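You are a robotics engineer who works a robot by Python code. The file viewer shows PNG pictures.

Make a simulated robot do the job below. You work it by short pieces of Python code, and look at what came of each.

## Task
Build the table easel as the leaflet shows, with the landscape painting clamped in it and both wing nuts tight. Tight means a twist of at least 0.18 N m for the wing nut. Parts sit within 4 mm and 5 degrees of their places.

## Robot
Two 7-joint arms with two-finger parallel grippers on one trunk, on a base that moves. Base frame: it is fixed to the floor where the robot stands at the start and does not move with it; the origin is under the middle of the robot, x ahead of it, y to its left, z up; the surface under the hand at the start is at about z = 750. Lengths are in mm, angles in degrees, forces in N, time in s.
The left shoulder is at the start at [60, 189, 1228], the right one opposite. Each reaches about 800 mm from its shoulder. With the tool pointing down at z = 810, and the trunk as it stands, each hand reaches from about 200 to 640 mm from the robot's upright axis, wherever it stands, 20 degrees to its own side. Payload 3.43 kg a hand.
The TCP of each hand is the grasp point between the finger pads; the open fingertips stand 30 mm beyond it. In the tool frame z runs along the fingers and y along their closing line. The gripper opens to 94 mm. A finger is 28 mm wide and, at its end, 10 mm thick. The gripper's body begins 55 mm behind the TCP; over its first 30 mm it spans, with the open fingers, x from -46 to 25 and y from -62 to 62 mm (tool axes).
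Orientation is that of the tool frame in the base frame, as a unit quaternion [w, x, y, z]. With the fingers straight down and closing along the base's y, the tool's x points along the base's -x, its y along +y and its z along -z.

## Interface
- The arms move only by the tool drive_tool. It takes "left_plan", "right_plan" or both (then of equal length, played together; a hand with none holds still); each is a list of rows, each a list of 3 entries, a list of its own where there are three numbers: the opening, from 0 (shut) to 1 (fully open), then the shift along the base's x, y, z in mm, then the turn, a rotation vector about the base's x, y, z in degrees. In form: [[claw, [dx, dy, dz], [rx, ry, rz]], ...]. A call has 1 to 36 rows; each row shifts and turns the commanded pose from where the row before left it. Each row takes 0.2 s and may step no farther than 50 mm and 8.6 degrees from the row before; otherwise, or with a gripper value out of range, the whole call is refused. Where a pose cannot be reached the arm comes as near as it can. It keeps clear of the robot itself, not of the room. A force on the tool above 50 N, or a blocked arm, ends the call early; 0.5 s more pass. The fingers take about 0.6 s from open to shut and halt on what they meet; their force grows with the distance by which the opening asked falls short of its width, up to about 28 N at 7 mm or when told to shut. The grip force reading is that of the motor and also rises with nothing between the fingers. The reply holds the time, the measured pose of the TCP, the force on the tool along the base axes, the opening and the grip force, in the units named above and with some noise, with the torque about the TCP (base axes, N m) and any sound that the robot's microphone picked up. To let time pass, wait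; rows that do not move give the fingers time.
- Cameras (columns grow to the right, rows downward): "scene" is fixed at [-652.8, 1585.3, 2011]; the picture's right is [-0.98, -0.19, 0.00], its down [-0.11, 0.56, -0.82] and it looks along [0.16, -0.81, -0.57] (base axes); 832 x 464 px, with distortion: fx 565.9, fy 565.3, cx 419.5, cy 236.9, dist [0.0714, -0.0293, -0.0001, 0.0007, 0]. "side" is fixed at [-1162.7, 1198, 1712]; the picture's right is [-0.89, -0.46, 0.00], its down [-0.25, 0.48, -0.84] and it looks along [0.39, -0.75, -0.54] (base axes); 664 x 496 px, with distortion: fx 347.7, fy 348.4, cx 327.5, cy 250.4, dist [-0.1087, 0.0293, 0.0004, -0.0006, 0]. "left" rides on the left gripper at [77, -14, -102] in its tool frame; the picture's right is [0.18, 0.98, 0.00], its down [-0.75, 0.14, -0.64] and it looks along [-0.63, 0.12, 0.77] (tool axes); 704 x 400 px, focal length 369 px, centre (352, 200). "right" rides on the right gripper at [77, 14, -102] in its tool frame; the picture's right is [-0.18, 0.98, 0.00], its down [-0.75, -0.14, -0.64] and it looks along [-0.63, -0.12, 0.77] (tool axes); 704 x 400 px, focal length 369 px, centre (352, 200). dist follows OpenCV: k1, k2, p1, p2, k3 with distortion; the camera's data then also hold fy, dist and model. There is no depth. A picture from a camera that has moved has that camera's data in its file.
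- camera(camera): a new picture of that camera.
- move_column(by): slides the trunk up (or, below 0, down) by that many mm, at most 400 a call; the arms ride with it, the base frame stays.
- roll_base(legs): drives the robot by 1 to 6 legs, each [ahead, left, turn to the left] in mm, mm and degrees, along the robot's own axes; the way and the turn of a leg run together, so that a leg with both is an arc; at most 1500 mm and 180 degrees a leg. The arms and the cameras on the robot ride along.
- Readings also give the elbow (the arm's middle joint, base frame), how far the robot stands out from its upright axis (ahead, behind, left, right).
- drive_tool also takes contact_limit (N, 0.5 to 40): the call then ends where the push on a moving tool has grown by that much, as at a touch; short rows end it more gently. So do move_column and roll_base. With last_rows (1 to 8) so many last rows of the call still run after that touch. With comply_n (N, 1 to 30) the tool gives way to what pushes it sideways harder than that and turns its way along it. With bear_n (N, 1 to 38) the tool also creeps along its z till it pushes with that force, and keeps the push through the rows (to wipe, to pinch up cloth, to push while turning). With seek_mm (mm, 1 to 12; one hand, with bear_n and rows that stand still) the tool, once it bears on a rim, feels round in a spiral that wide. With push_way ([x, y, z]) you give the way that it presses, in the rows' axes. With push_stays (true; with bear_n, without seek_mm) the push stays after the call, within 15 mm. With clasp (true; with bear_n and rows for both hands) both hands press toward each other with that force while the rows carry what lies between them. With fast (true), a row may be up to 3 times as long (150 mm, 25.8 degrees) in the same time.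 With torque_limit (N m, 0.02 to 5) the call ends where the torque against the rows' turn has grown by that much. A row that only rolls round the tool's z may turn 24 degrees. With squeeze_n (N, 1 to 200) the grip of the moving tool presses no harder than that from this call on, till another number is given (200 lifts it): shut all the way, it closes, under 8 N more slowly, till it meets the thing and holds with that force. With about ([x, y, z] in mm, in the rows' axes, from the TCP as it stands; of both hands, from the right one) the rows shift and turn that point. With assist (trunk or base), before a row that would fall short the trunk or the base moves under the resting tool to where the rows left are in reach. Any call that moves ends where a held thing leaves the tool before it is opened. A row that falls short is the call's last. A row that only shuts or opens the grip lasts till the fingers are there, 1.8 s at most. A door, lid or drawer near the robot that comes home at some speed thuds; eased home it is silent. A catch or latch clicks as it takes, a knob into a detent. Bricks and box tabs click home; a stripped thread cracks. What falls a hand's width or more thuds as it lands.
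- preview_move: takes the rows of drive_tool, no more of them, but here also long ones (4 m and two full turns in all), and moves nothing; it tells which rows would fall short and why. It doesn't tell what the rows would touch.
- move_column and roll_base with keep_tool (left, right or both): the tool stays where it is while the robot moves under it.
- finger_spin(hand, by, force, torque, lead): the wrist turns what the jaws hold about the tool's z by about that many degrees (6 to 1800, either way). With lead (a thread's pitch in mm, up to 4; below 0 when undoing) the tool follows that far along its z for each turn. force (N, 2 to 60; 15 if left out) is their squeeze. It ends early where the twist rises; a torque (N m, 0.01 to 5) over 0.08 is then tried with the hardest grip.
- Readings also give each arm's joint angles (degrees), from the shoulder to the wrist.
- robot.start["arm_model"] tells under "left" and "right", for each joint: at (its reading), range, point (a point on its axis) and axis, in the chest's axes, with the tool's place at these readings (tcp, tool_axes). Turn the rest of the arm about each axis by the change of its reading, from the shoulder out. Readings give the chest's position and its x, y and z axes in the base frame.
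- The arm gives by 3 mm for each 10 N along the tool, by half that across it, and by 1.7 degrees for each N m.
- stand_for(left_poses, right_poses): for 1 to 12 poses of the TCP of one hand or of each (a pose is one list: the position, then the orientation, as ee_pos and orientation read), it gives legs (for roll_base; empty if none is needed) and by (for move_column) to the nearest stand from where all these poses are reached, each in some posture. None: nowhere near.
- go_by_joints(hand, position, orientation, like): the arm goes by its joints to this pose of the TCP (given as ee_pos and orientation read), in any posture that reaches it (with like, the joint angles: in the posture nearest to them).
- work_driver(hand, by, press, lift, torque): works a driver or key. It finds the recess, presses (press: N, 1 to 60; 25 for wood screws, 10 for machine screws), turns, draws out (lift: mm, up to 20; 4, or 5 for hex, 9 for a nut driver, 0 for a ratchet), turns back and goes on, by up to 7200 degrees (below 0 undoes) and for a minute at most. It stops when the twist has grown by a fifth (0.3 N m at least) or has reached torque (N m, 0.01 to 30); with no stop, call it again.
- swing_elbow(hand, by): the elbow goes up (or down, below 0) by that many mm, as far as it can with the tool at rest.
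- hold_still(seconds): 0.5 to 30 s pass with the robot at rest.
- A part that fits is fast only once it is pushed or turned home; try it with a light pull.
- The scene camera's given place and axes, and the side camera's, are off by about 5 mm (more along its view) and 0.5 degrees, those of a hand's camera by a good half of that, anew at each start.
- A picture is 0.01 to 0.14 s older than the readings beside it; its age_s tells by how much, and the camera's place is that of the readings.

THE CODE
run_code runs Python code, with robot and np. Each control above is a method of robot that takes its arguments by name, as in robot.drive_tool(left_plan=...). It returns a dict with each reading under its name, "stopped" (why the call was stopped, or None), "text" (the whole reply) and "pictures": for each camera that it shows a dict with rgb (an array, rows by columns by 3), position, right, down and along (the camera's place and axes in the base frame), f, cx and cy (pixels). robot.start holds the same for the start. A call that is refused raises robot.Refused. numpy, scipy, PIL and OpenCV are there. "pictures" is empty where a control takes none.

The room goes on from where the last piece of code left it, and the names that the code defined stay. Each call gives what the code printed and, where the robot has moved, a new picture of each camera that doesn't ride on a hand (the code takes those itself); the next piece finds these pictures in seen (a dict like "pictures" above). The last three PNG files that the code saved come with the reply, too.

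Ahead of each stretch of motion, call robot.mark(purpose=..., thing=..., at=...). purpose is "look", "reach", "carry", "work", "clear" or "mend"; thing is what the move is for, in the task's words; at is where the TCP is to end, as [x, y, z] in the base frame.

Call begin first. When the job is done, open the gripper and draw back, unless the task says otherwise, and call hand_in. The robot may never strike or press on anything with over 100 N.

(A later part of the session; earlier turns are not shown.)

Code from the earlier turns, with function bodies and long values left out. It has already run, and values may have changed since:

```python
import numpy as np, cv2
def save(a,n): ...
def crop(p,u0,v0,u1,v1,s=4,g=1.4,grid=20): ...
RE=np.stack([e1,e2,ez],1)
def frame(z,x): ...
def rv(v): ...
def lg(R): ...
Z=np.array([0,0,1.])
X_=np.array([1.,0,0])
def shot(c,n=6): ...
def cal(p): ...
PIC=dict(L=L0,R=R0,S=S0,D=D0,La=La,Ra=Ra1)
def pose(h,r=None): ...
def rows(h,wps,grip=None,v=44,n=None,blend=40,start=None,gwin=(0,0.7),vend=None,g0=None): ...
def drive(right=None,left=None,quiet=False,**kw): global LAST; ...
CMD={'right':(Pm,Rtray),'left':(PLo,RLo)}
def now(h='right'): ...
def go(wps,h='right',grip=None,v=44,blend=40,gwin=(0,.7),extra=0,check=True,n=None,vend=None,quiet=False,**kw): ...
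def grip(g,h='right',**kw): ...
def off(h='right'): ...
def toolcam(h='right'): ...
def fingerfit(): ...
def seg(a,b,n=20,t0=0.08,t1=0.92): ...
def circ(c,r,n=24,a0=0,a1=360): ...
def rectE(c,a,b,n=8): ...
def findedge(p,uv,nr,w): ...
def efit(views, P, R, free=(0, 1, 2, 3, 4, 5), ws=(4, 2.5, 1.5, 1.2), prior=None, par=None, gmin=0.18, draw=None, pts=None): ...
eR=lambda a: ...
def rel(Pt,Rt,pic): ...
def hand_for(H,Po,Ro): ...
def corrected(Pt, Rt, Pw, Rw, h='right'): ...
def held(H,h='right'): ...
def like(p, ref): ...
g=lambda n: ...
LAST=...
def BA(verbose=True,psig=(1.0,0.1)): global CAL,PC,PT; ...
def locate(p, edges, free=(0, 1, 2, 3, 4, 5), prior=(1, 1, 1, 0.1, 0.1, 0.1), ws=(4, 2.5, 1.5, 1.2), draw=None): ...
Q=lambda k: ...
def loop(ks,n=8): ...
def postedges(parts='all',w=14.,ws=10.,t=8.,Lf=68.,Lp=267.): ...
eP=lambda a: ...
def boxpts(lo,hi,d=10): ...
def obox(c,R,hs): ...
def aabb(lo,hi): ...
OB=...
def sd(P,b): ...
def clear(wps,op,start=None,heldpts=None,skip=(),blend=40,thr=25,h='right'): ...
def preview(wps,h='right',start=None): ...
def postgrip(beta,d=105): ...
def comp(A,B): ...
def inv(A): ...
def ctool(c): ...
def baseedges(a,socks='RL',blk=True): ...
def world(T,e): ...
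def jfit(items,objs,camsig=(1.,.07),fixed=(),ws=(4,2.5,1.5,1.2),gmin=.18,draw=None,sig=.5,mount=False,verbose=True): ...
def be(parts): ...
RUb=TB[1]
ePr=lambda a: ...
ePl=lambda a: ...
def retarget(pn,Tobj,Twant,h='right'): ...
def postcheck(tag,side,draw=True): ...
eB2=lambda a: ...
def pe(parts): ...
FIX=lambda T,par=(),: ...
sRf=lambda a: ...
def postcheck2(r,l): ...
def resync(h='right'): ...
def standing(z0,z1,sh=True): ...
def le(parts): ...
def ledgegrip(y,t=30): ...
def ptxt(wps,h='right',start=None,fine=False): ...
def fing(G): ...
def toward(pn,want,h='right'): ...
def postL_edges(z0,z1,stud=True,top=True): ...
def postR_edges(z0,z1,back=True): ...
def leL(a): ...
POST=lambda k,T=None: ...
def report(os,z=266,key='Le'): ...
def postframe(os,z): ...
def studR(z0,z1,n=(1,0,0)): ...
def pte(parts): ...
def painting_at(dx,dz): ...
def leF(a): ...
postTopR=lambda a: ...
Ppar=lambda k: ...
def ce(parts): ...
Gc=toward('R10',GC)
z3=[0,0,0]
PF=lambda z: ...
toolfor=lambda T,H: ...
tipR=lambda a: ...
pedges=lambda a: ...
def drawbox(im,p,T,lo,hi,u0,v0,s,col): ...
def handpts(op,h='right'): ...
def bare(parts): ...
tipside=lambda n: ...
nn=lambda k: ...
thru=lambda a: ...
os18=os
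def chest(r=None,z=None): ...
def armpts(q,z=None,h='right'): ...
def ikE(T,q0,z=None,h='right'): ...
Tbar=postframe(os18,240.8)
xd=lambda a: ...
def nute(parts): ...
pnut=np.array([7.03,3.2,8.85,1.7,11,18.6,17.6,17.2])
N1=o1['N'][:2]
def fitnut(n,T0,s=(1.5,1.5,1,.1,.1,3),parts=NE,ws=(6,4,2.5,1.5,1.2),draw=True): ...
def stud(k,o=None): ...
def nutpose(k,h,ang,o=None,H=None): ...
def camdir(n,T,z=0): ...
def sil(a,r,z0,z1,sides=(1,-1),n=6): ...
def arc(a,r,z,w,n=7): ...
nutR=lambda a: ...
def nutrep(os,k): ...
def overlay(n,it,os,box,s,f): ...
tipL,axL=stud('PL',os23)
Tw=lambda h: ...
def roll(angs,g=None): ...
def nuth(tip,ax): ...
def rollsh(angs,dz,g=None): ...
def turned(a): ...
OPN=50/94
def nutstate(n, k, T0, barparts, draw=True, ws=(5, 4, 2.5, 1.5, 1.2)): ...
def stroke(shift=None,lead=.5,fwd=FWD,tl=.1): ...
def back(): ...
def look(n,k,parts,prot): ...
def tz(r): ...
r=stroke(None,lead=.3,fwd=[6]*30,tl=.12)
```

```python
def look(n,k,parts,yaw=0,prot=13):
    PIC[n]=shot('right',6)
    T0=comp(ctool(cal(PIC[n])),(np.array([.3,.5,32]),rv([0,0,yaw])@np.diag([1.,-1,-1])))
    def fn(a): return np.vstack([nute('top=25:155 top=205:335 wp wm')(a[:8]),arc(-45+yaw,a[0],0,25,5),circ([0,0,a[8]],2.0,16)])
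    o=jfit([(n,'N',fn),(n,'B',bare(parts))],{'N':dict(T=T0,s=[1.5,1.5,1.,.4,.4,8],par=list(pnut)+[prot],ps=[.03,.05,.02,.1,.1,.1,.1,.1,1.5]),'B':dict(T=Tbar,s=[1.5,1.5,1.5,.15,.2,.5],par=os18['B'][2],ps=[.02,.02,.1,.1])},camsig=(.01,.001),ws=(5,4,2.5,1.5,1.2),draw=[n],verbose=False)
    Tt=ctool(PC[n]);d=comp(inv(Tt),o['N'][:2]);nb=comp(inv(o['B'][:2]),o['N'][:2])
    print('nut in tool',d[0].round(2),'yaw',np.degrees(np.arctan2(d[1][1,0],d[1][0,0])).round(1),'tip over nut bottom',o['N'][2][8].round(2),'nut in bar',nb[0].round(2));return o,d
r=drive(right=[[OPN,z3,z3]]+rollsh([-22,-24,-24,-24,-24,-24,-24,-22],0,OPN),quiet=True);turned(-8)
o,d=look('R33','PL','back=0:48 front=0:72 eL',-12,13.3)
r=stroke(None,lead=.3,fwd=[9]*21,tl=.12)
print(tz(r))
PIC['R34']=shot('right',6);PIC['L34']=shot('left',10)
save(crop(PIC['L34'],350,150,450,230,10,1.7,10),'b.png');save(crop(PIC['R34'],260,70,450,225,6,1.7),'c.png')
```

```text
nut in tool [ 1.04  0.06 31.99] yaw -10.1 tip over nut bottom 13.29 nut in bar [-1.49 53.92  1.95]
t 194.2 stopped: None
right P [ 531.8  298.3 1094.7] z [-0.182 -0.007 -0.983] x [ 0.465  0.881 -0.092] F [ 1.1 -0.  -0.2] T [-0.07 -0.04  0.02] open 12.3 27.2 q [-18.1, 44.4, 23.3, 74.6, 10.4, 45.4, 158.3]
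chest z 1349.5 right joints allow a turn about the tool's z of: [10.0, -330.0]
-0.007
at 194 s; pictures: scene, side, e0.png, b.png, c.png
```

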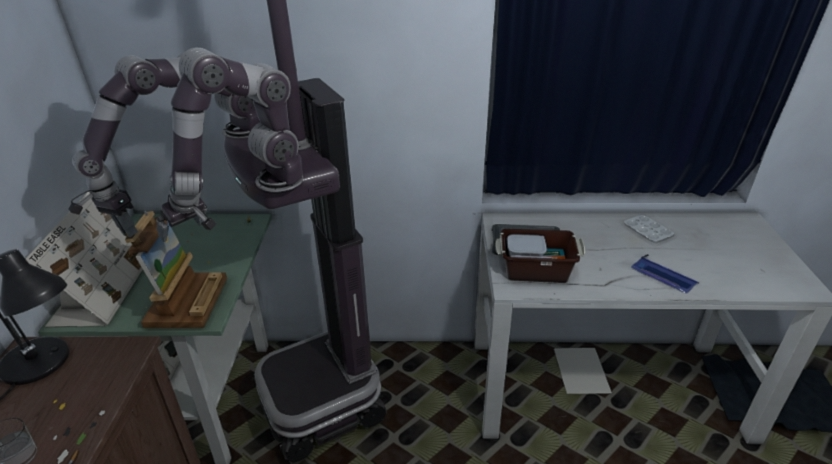

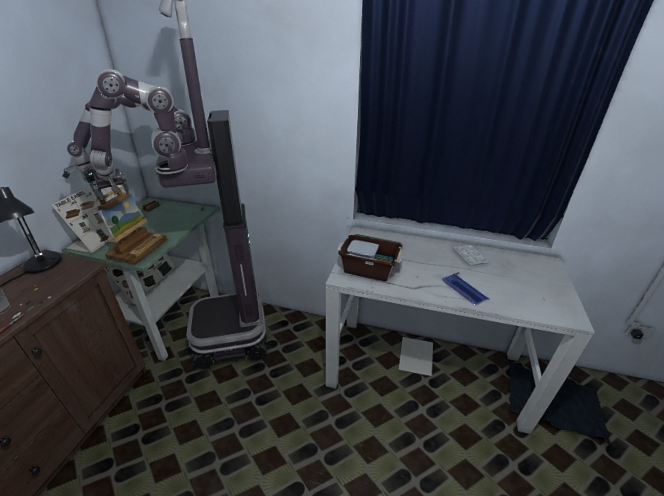

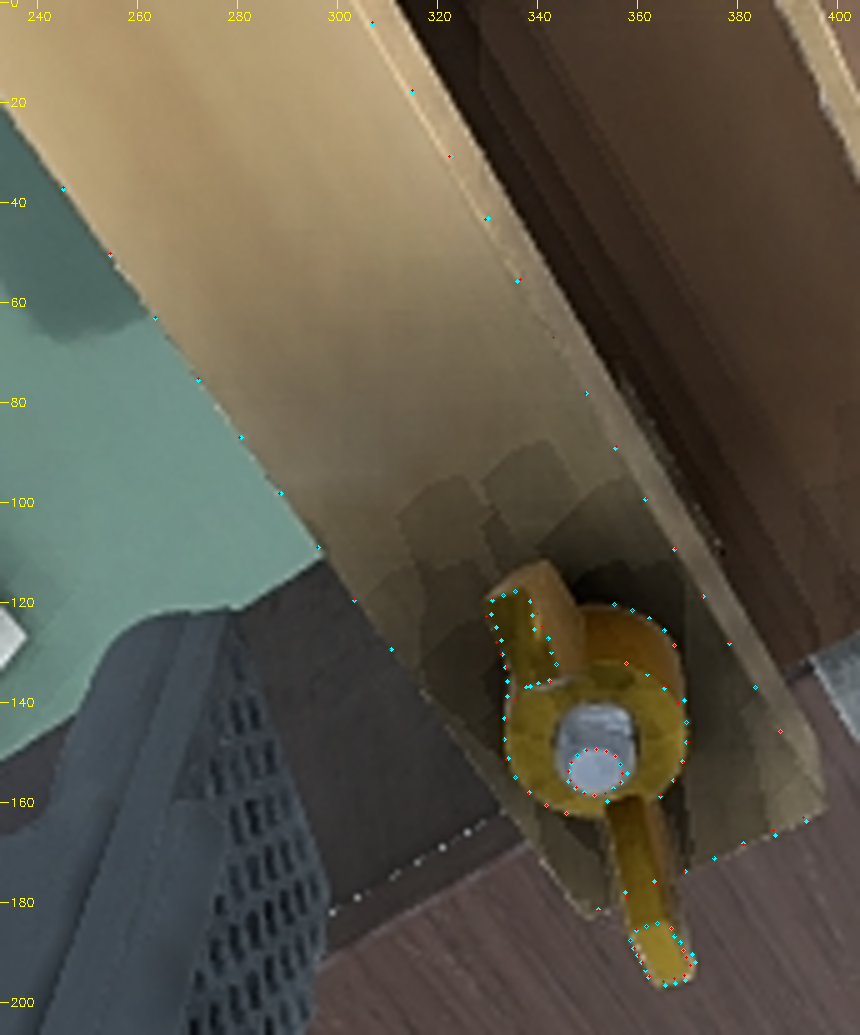

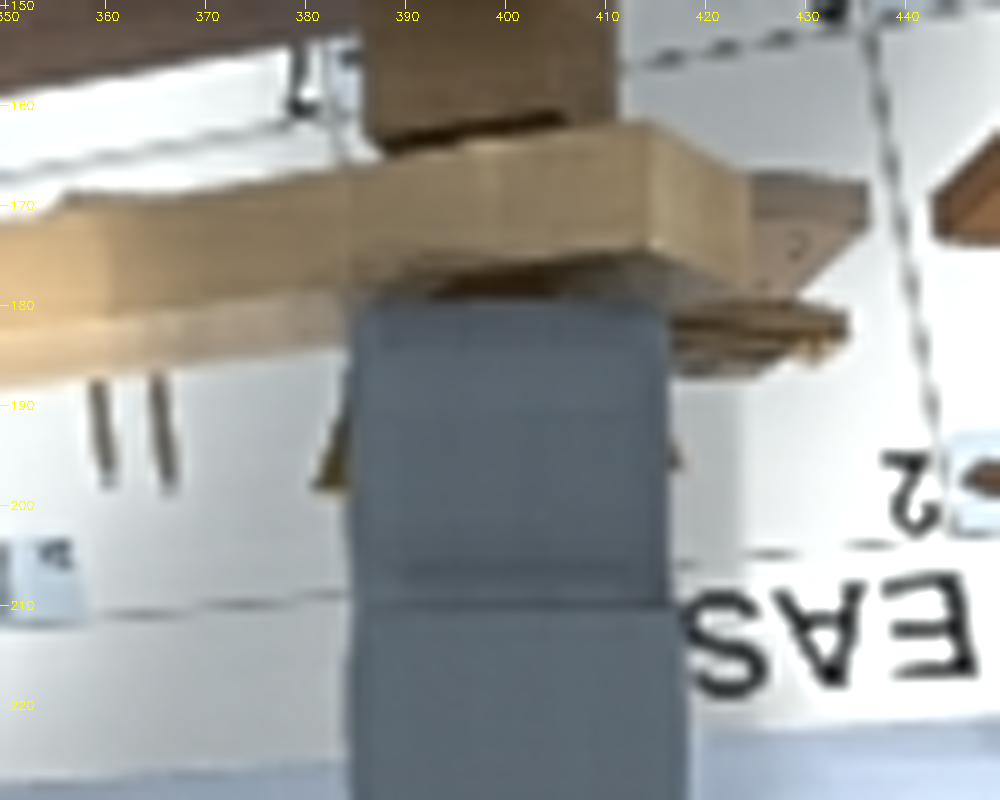

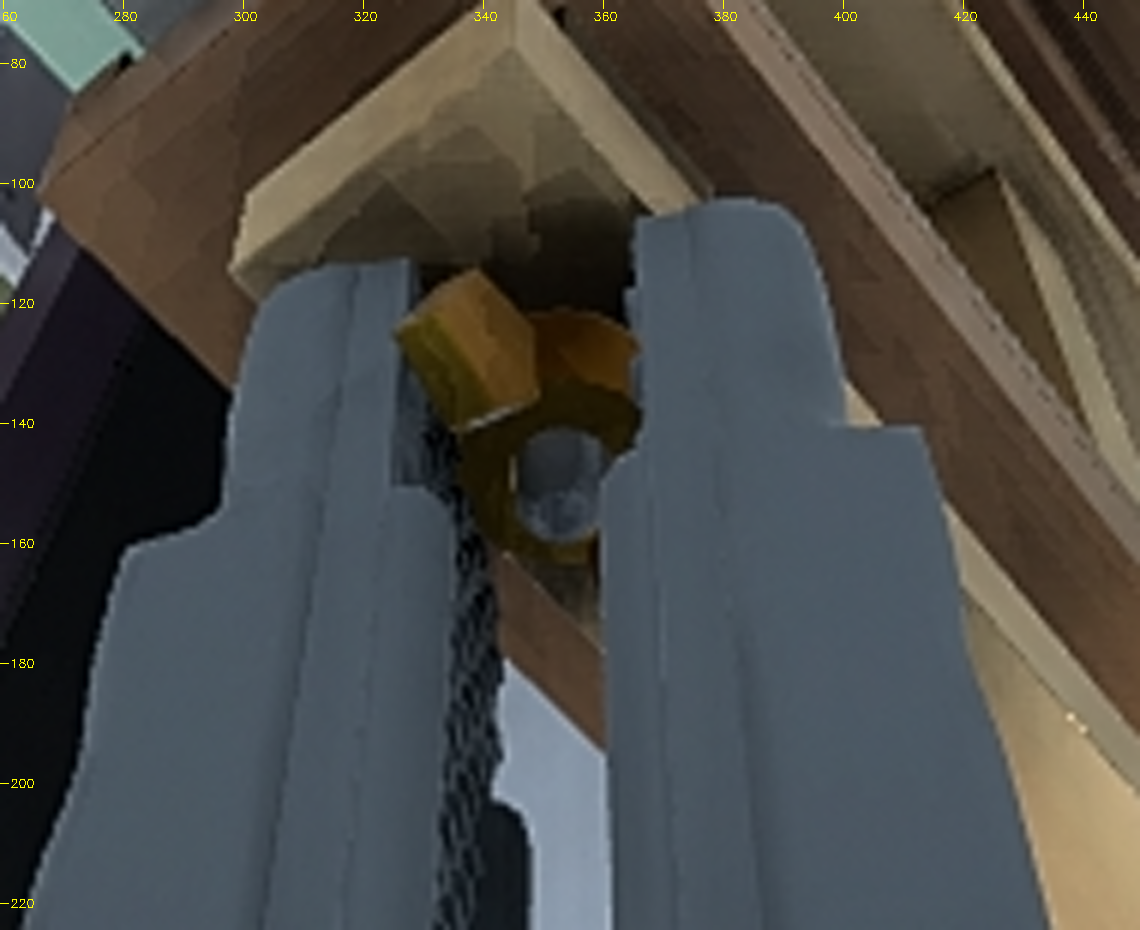

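```python
print(LAST['text'])
r=drive(right=[[OPN,z3,z3]]+rollsh([-22,-24,-24,-24,-24,-24,-24,-23],0,OPN),quiet=True)
o,d=look('R35','PL','back=0:48 front=0:72 eL',-10,13.8)
save(crop(PIC['R35'],310,95,410,205,10,1.9),'c.png')
```

```text
time: 194.2
left_ee_pos: [257.0, 431.7, 1150.9]
left_orientation: [0.268, 0.252, 0.927, -0.074]
left_contact_force: [-0.2, 0.7, -0.8]
left_torque: [-0.01, 0.03, -0.04]
left_opening: 93.9
left_grasp_force: 0.1
left_joint angles: [12.5, -3.6, 55.8, 112.0, 72.1, 33.8, -151.0]
left_elbow: [95.8, 399.6, 1579.0]
right_ee_pos: [466.8, 392.3, 1094.7]
right_orientation: [-0.036, 0.803, 0.589, -0.084]
right_contact_force: [1.1, 0.2, -0.2]
right_torque: [-0.06, -0.05, 0.02]
right_opening: 12.3
right_grasp_force: 27.2
right_joint angles: [-18.1, 44.4, 23.3, 74.6, 10.4, 45.4, 158.3]
right_elbow: [401.2, 235.4, 1490.4]
right joints allow a turn about the tool's z of: [10.0, -330.0]
trunk travel left (down, up): [-921.0, 69.0]
robot x, y, heading: [94.6, 109.9, 40.7]
stands out: [587.0, 253.0, 294.0, 271.0]
chest position: [92.7, 109.6, 1349.5]
chest axes: [[0.7615, 0.6481, -0.0017], [-0.6481, 0.7615, -0.0005], [0.001, 0.0014, 1.0]]
nut in tool [ 1.71  0.24 32.28] yaw -8.5 tip over nut bottom 13.6 nut in bar [-1.37 54.23  0.76]
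at 197 s; pictures: scene, side, e0.png, c.png
```

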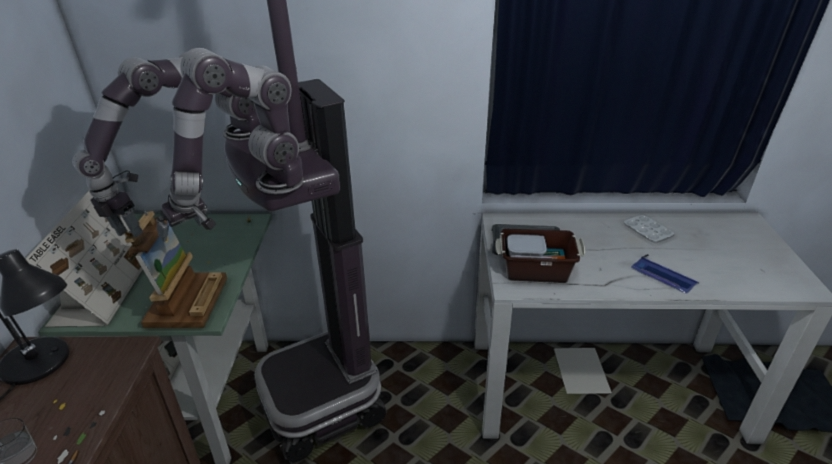

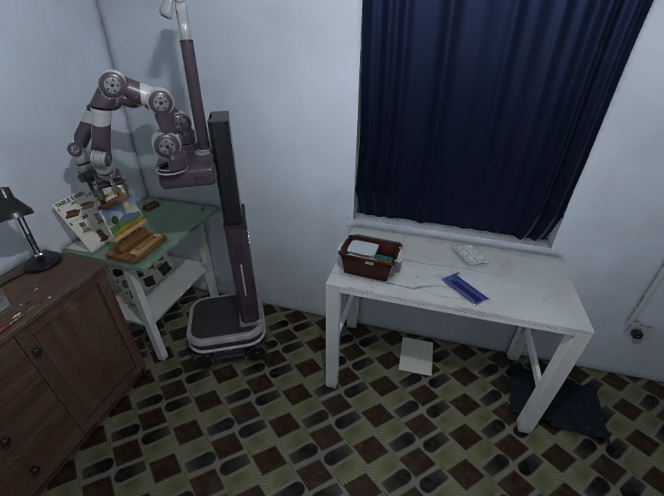

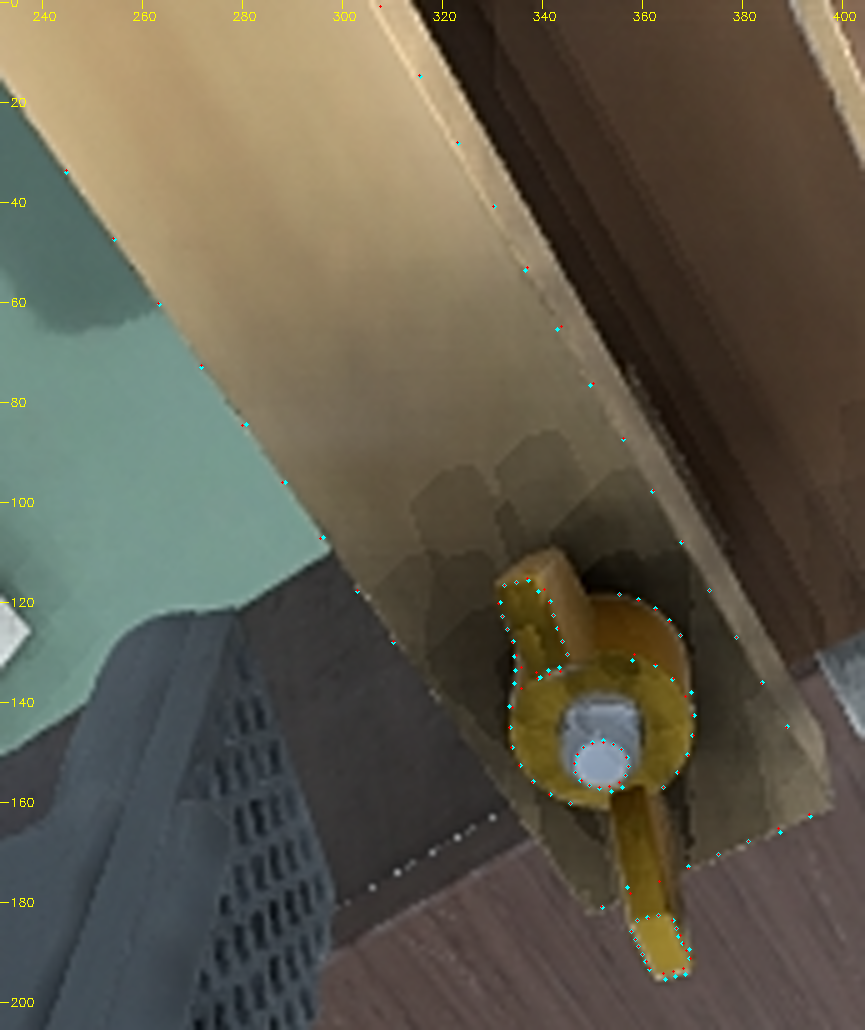

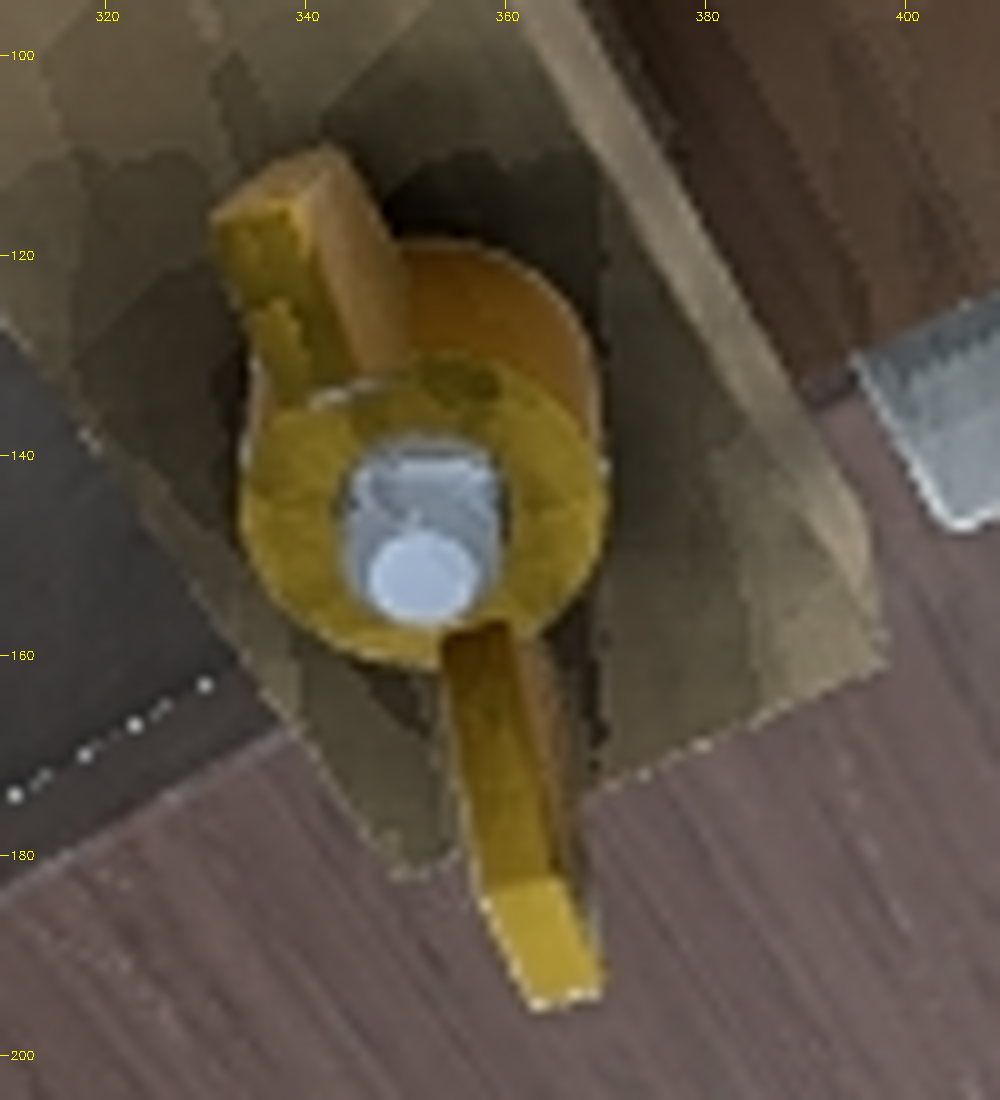

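```python
r=stroke([.8,-.1,.4],lead=.4,fwd=[9]*21,tl=.12)
print(tz(r))
PIC['R36']=shot('right',6);PIC['L36']=shot('left',10)
save(crop(PIC['L36'],350,150,450,230,10,1.7,10),'b.png');save(crop(PIC['R36'],260,70,450,225,6,1.7),'c.png')
```

```text
t 202.9 stopped: stopped in row 17 (right hand): the torque grew by the amount asked; the commanded pose is now the measured one
right P [ 532.8  297.3 1093.4] z [-0.175 -0.003 -0.984] x [-0.496  0.864  0.086] F [-0.1  2.4  0.2] T [ 0.04  0.   -0.07] open 12.2 27.7 q [-18.1, 42.2, 25.8, 73.6, 10.1, 45.9, 99.9]
chest z 1343.3 right joints allow a turn about the tool's z of: [70.0, -270.0] stopped in row 17 (right hand): the torque grew by the amount asked; the commanded pose is now the measured one
0.062
at 203 s; pictures: scene, side, b.png, c.png
```

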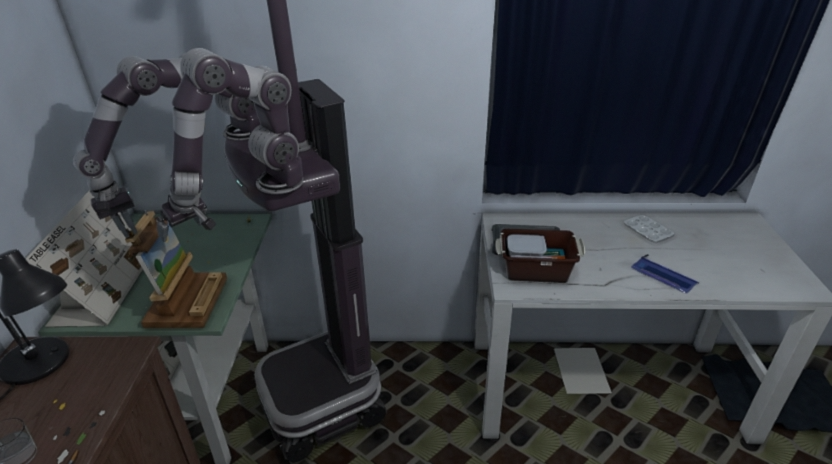

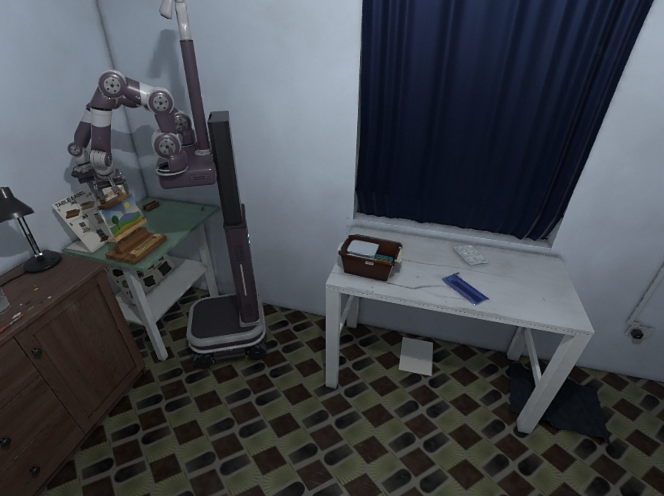

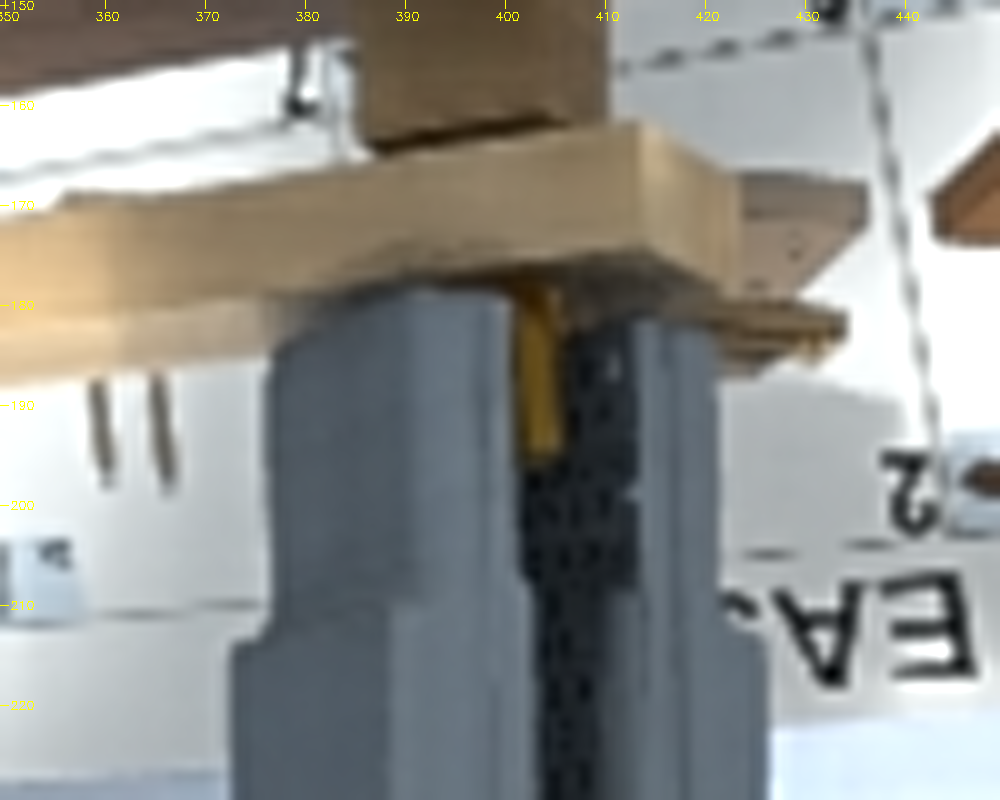

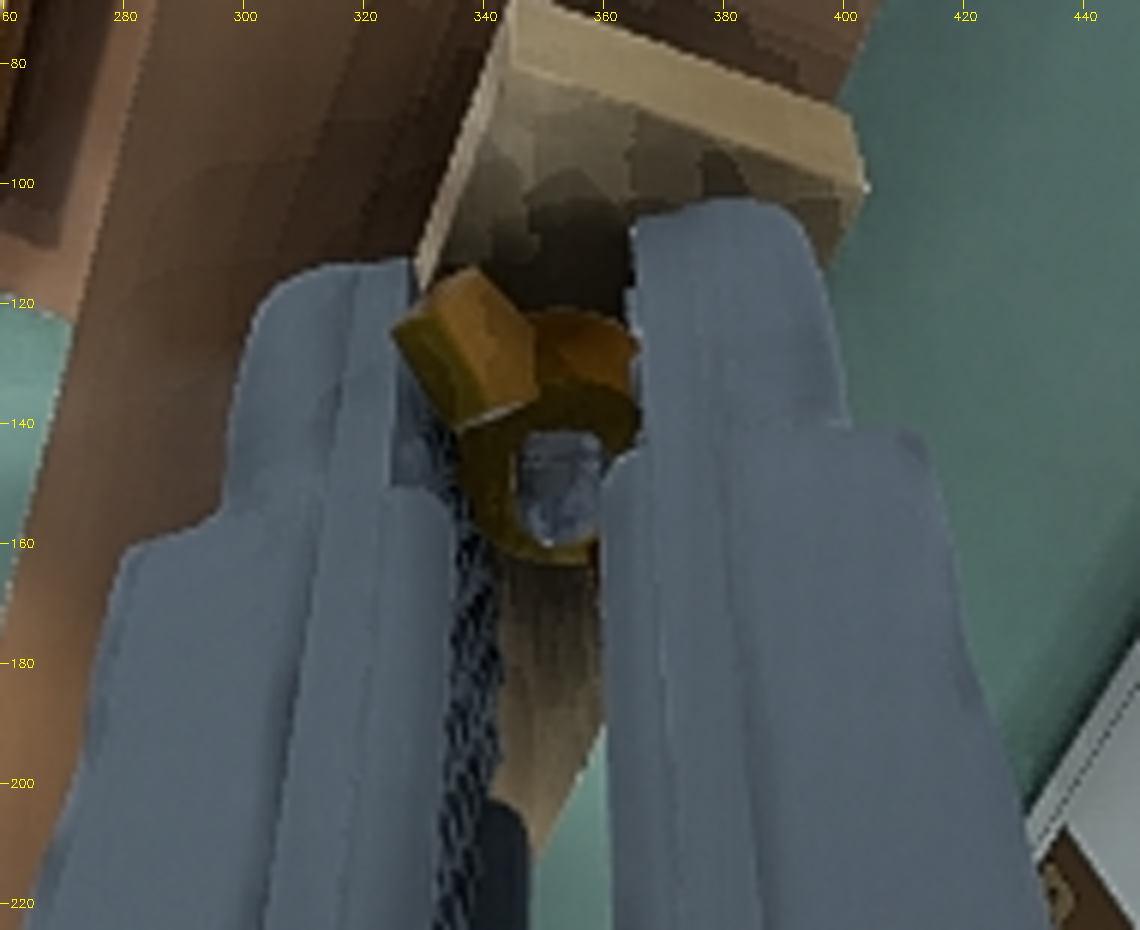

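```python
CMD['right']=now('right')
def tighten(target=.25,step=6,maxn=10):
    for i in range(maxn):
        r=drive(right=roll([step/3]*3),torque_limit=.3,quiet=True)
        t=-tz(r);q7=r['right_joint angles'][6]
        print('twist',round(t,3),'j7',q7,'F',(RE.T@np.array(r['right_contact_force'])).round(1),'open',r['right_opening'],r['right_grasp_force'],r['stopped'],[l for l in r['text'].split('\n') if 'sound' in l or 'heard' in l or 'crack' in l])
        if t>=target or r['stopped'] or q7>163: break
    return r
r=tighten(.25,6,3)
save(crop(shot('right',4),260,70,450,225,6,1.7),'c.png')
```

```text
twist 0.146 j7 105.5 F [-0.3  2.5 -0.4] open 12.2 27.9 None []
twist 0.099 j7 111.1 F [-0.7  1.3 -0.1] open 12.2 28.5 None []
twist 0.131 j7 117.2 F [-1.1  1.8  0.9] open 12.2 27.6 None []
at 206 s; pictures: scene, side, c.png
```

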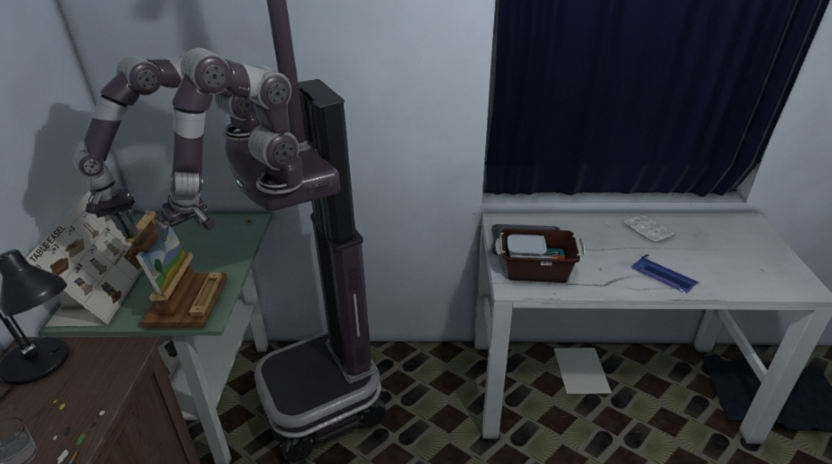

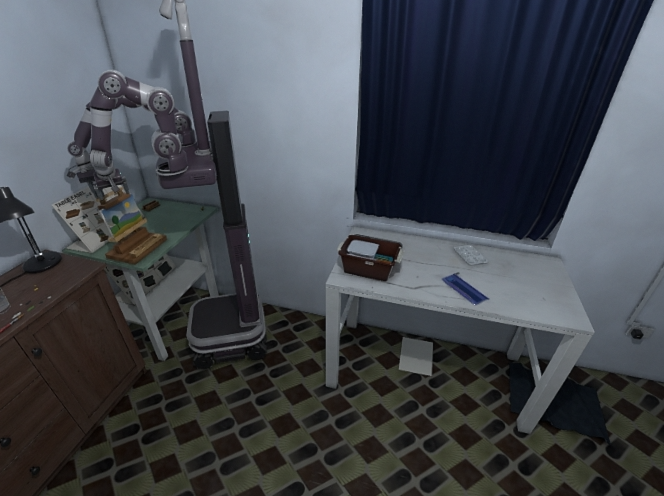

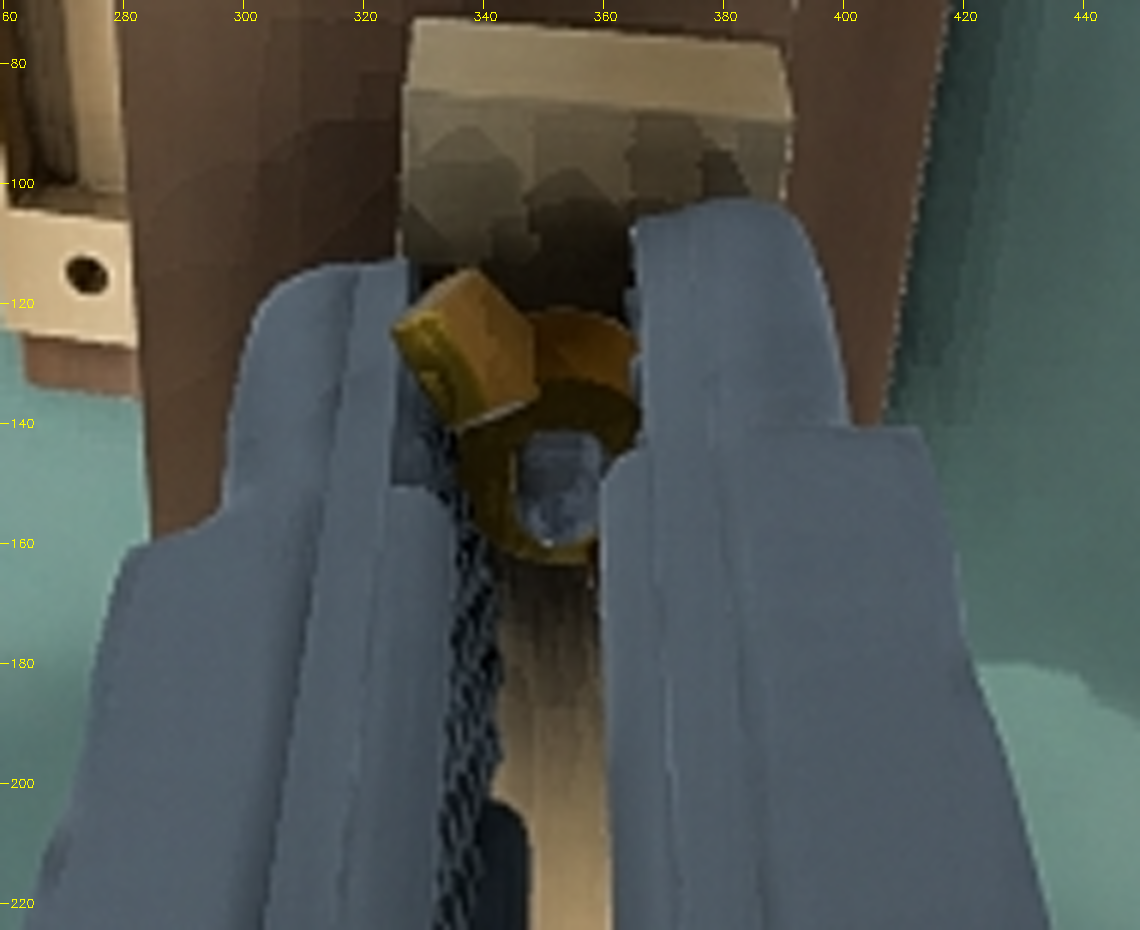

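```python
r=tighten(.27,16,3)
save(crop(shot('right',4),260,70,450,225,6,1.7),'c.png')
```

```text
twist 0.189 j7 133.4 F [1.5 3.1 2.6] open 12.2 27.7 None []
twist 0.169 j7 149.8 F [1.5 1.2 2.6] open 12.2 27.8 None []
twist 0.151 j7 165.4 F [0.1 2.2 0.9] open 12.2 28.4 None []
at 208 s; pictures: scene, side, c.png
```

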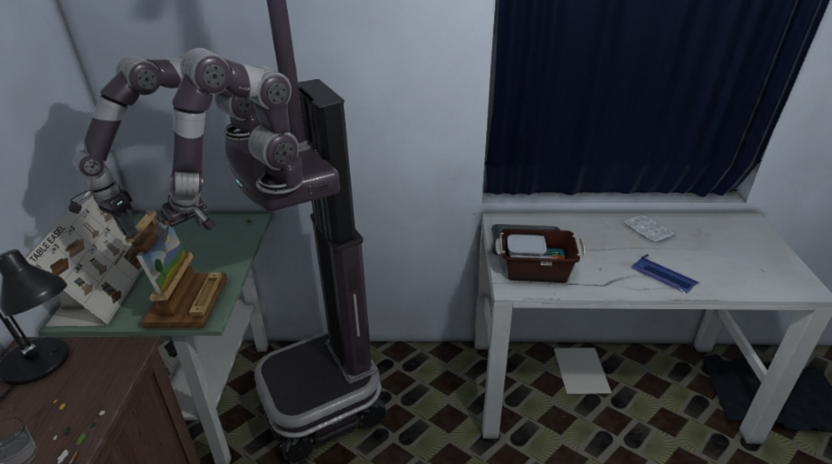

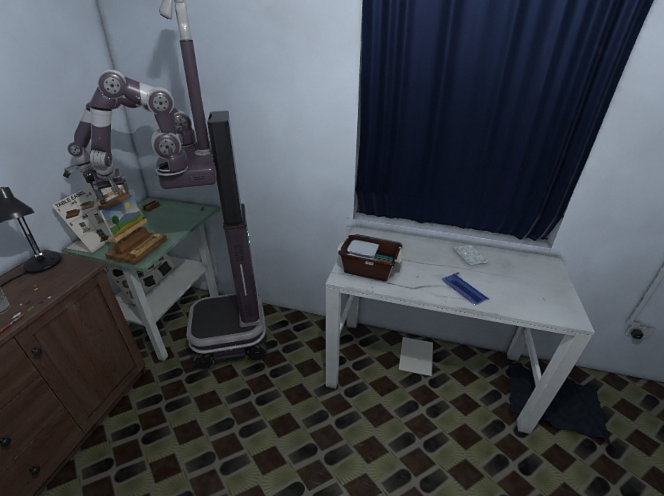

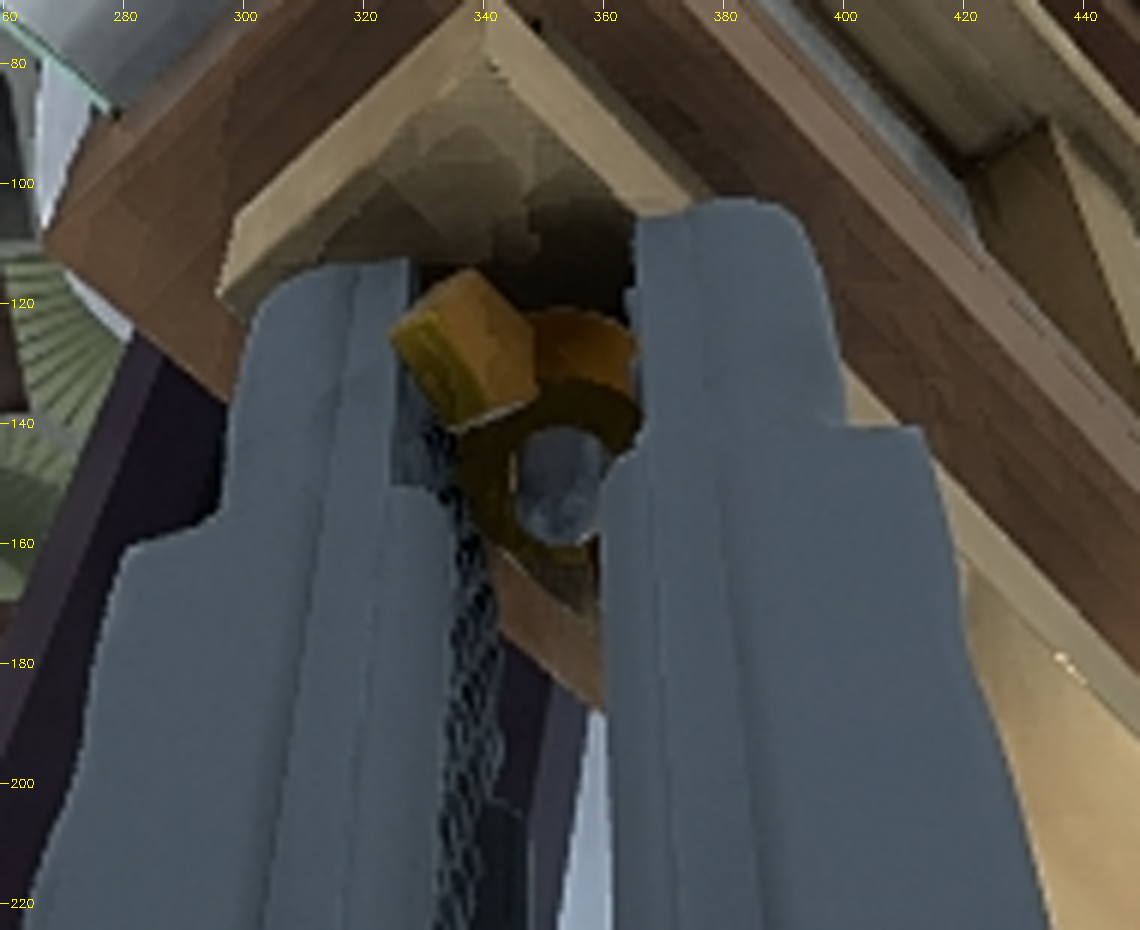

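```python
CMD['right']=now('right')
r=drive(right=[[OPN,z3,z3]]+rollsh([-22,-24,-24,-24,-24,-24,-24,-20],-.2,OPN),quiet=True);turned(-186)
print('free twist',-tz(r))
o,d=look('R37','PL','back=0:48 front=0:72 eL',-14,14.2)
sh=np.array([d[0][0]-.6*(32.3-d[0][2])-.4,d[0][1]-.4,0]);print(sh)
r=stroke(sh if np.linalg.norm(sh)>.5 else None,lead=.05,fwd=[4,6,6,6,6],tl=.3);print('twist',-tz(r))
if r['stopped'] is None and -tz(r)<.26: r=tighten(.26,15,2)
save(crop(shot('right',4),260,70,450,225,6,1.7),'c.png')
```

```text
free twist -0.032
nut in tool [-0.53 -0.4  32.16] yaw -13.2 tip over nut bottom 14.1 nut in bar [-1.33 53.21  2.6 ]
[-1.01349772 -0.79778333  0.        ]
t 213.5 stopped: None
right P [ 532.   297.2 1095.1] z [-0.183  0.001 -0.983] x [-0.826 -0.543  0.153] F [-0.9 -0.   0.4] T [0.09 0.14 0.23] open 12.2 27.7 q [-17.8, 41.3, 28.0, 71.6, 10.7, 46.6, 6.7]
chest z 1343.3 right joints allow a turn about the tool's z of: [160.0, -180.0]
twist 0.242
twist 0.289 j7 21.5 F [-1.8  0.9  2.8] open 12.2 28.4 None []
at 215 s; pictures: scene, side, e0.png, c.png
```

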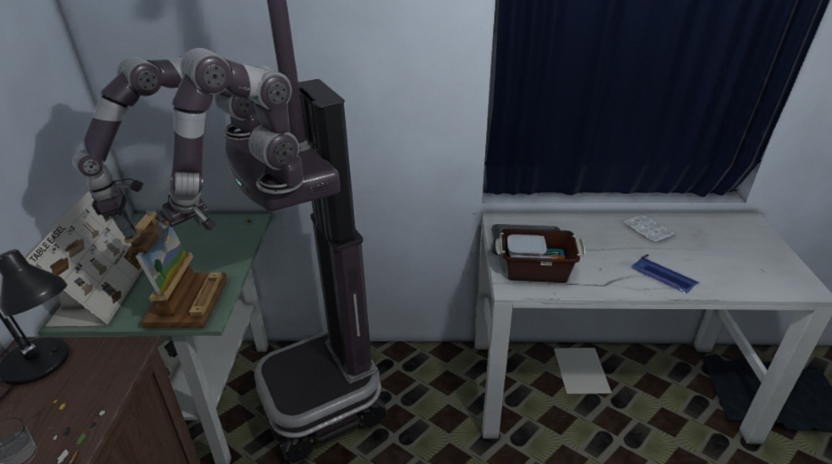

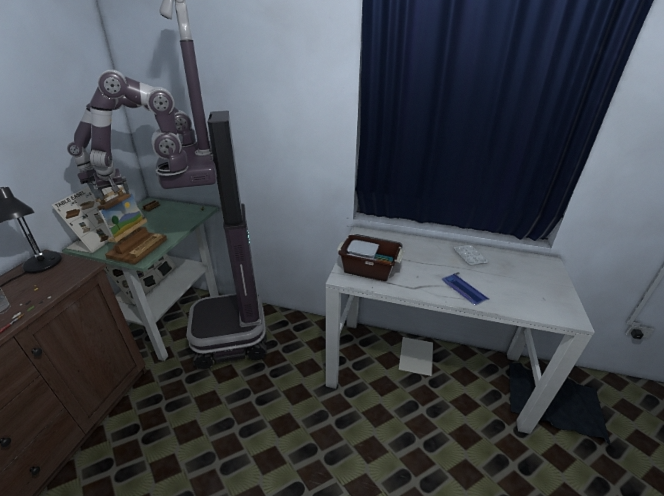

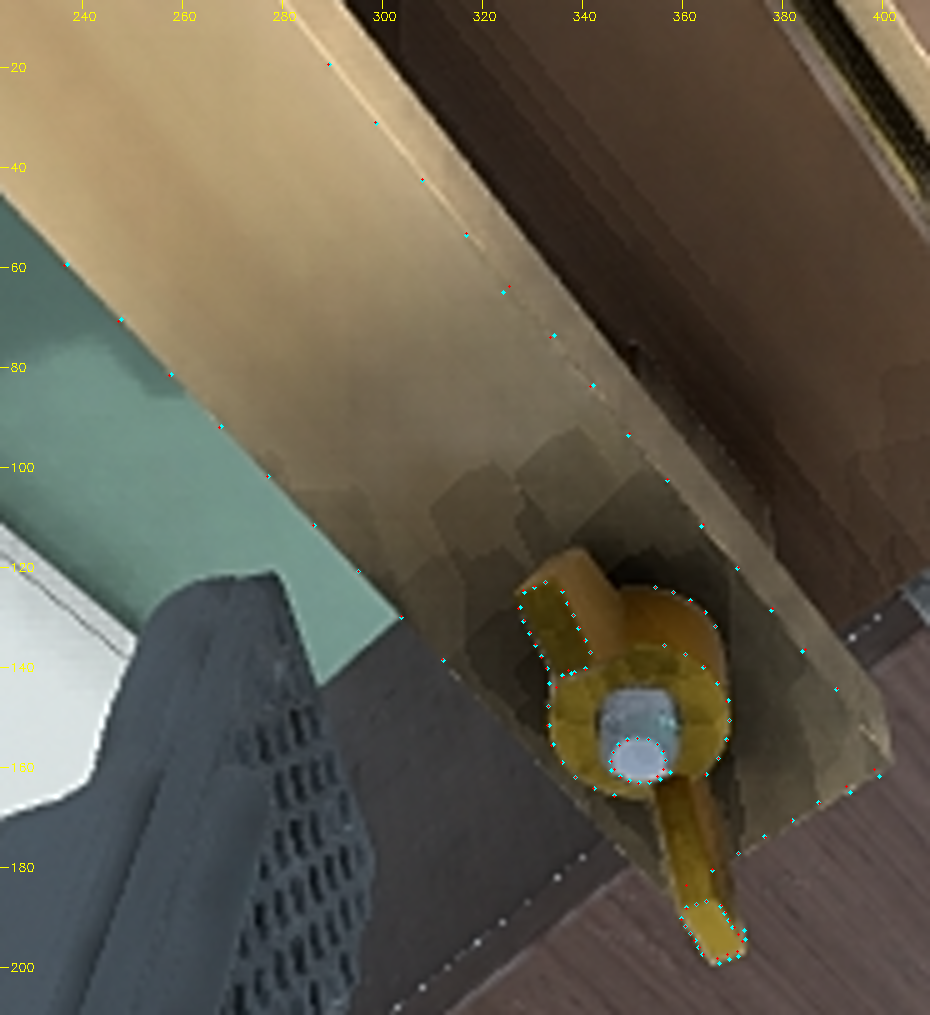

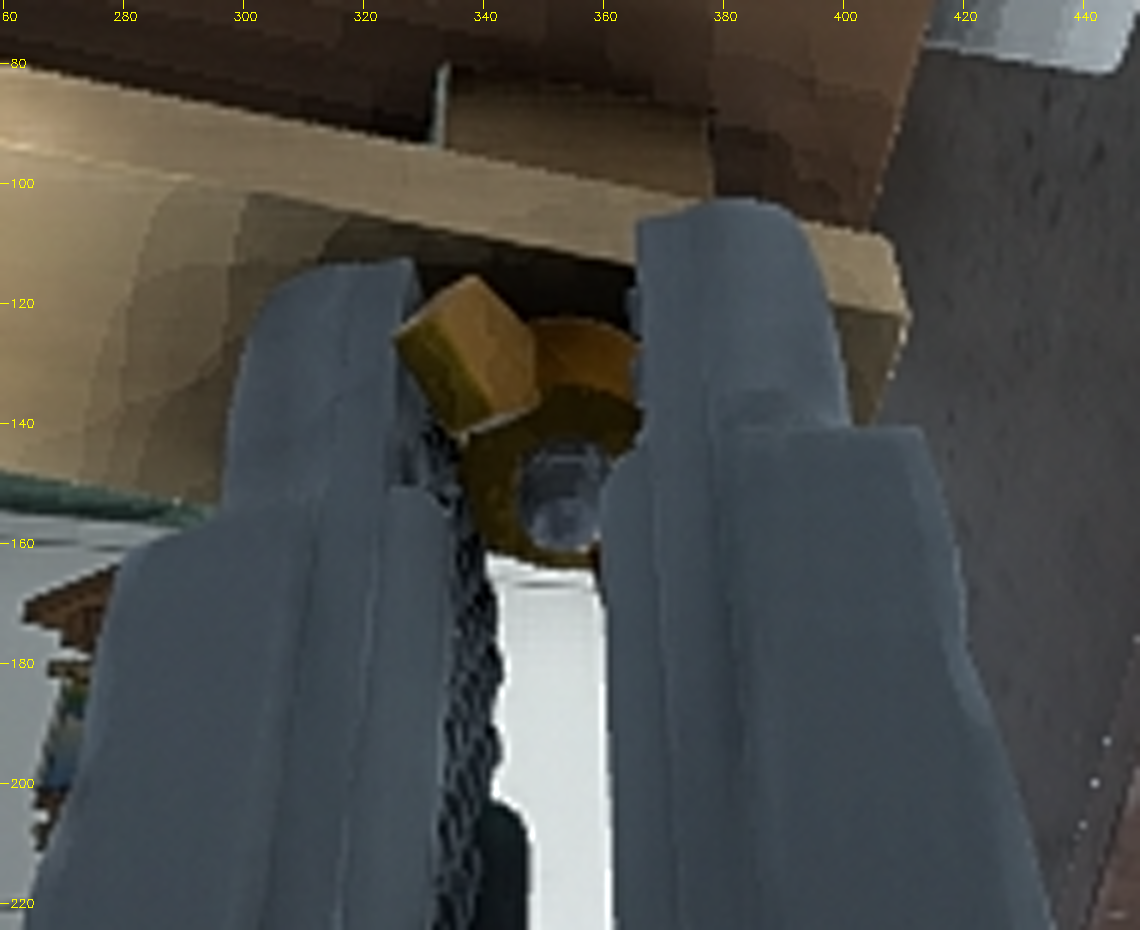

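```python
CMD['right']=now('right');P0,R0=CMD['right'];print(np.degrees(np.arctan2(R0[1,0],R0[0,0])))
OB['nutL']=obox(tipL-axL*5,RUb,[18,18,10])
GN=fing((N1[0]+[0,0,32.2],frame(-Z,N1[1][:,0])))
HN=(GN[0]+[0,30,50],GN[1])
wps=[(P0+axL*52,R0,28),(np.array([500,60,1125.]),frame(-Z-.08*X_,xd(160)),90),(np.array([410,-150,960.]),frame(-Z,xd(110)),80),(HN[0]+[0,14,35],HN[1],25),HN]
print(ptxt(wps+[(GN[0]+[0,0,22],GN[1],12),GN],fine=True),len(rows('right',wps,start=CMD['right'],v=48,vend=3)));clear(wps+[GN],34,thr=45,skip=('table',))
for T in(HN,GN):
  for q0 in([88,61,69,56,0,-6,17],[88,75,45,65,0,0,17]):
    q,e,m=ikE(T,q0,1343);print(q.round(0),round(e,2),armpts(q,1343)[[3,4,5]].round(0).tolist())
q,e,m=ikE(Gc,[-15,45,26,89,15,28,-59],1316);print('clamp check',q.round(0))
```

```text
-161.73547999403237
every row is in reach 18
clearance {'fingers-postL': (13.7, 0.0), 'fingers-studL': (13.1, 0.0), 'fingers-clampup': (36.4, 0.0), 'fingers-barup': (1.9, 0.0), 'fingers-nutL': (-4.1, 0.01), 'fingers-studR': (24.5, 0.25), 'fingers-nut1': (8.9, 0.99), 'body-wall': (12.7, 0.99)}
[ 84.  56.  71.  64.  -0. -11.  27.] 0.0 [[393.0, -237.0, 1309.0], [403.0, -251.0, 1217.0], [382.0, -221.0, 1037.0]]
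[ 84.  65.  54.  79.  -0. -17.  27.] 0.0 [[410.0, -260.0, 1306.0], [414.0, -266.0, 1213.0], [382.0, -221.0, 1037.0]]
[88. 71. 64. 52.  0. -6. 23.] 0.0 [[380.0, -247.0, 1260.0], [393.0, -268.0, 1170.0], [382.0, -251.0, 987.0]]
[ 88.  78.  47.  67.   0. -12.  23.] 0.0 [[394.0, -270.0, 1259.0], [402.0, -284.0, 1167.0], [382.0, -251.0, 987.0]]
clamp check [  59.   72.   50.   81.    0.  -23. -121.]
at 215 s; pictures: scene, side
```

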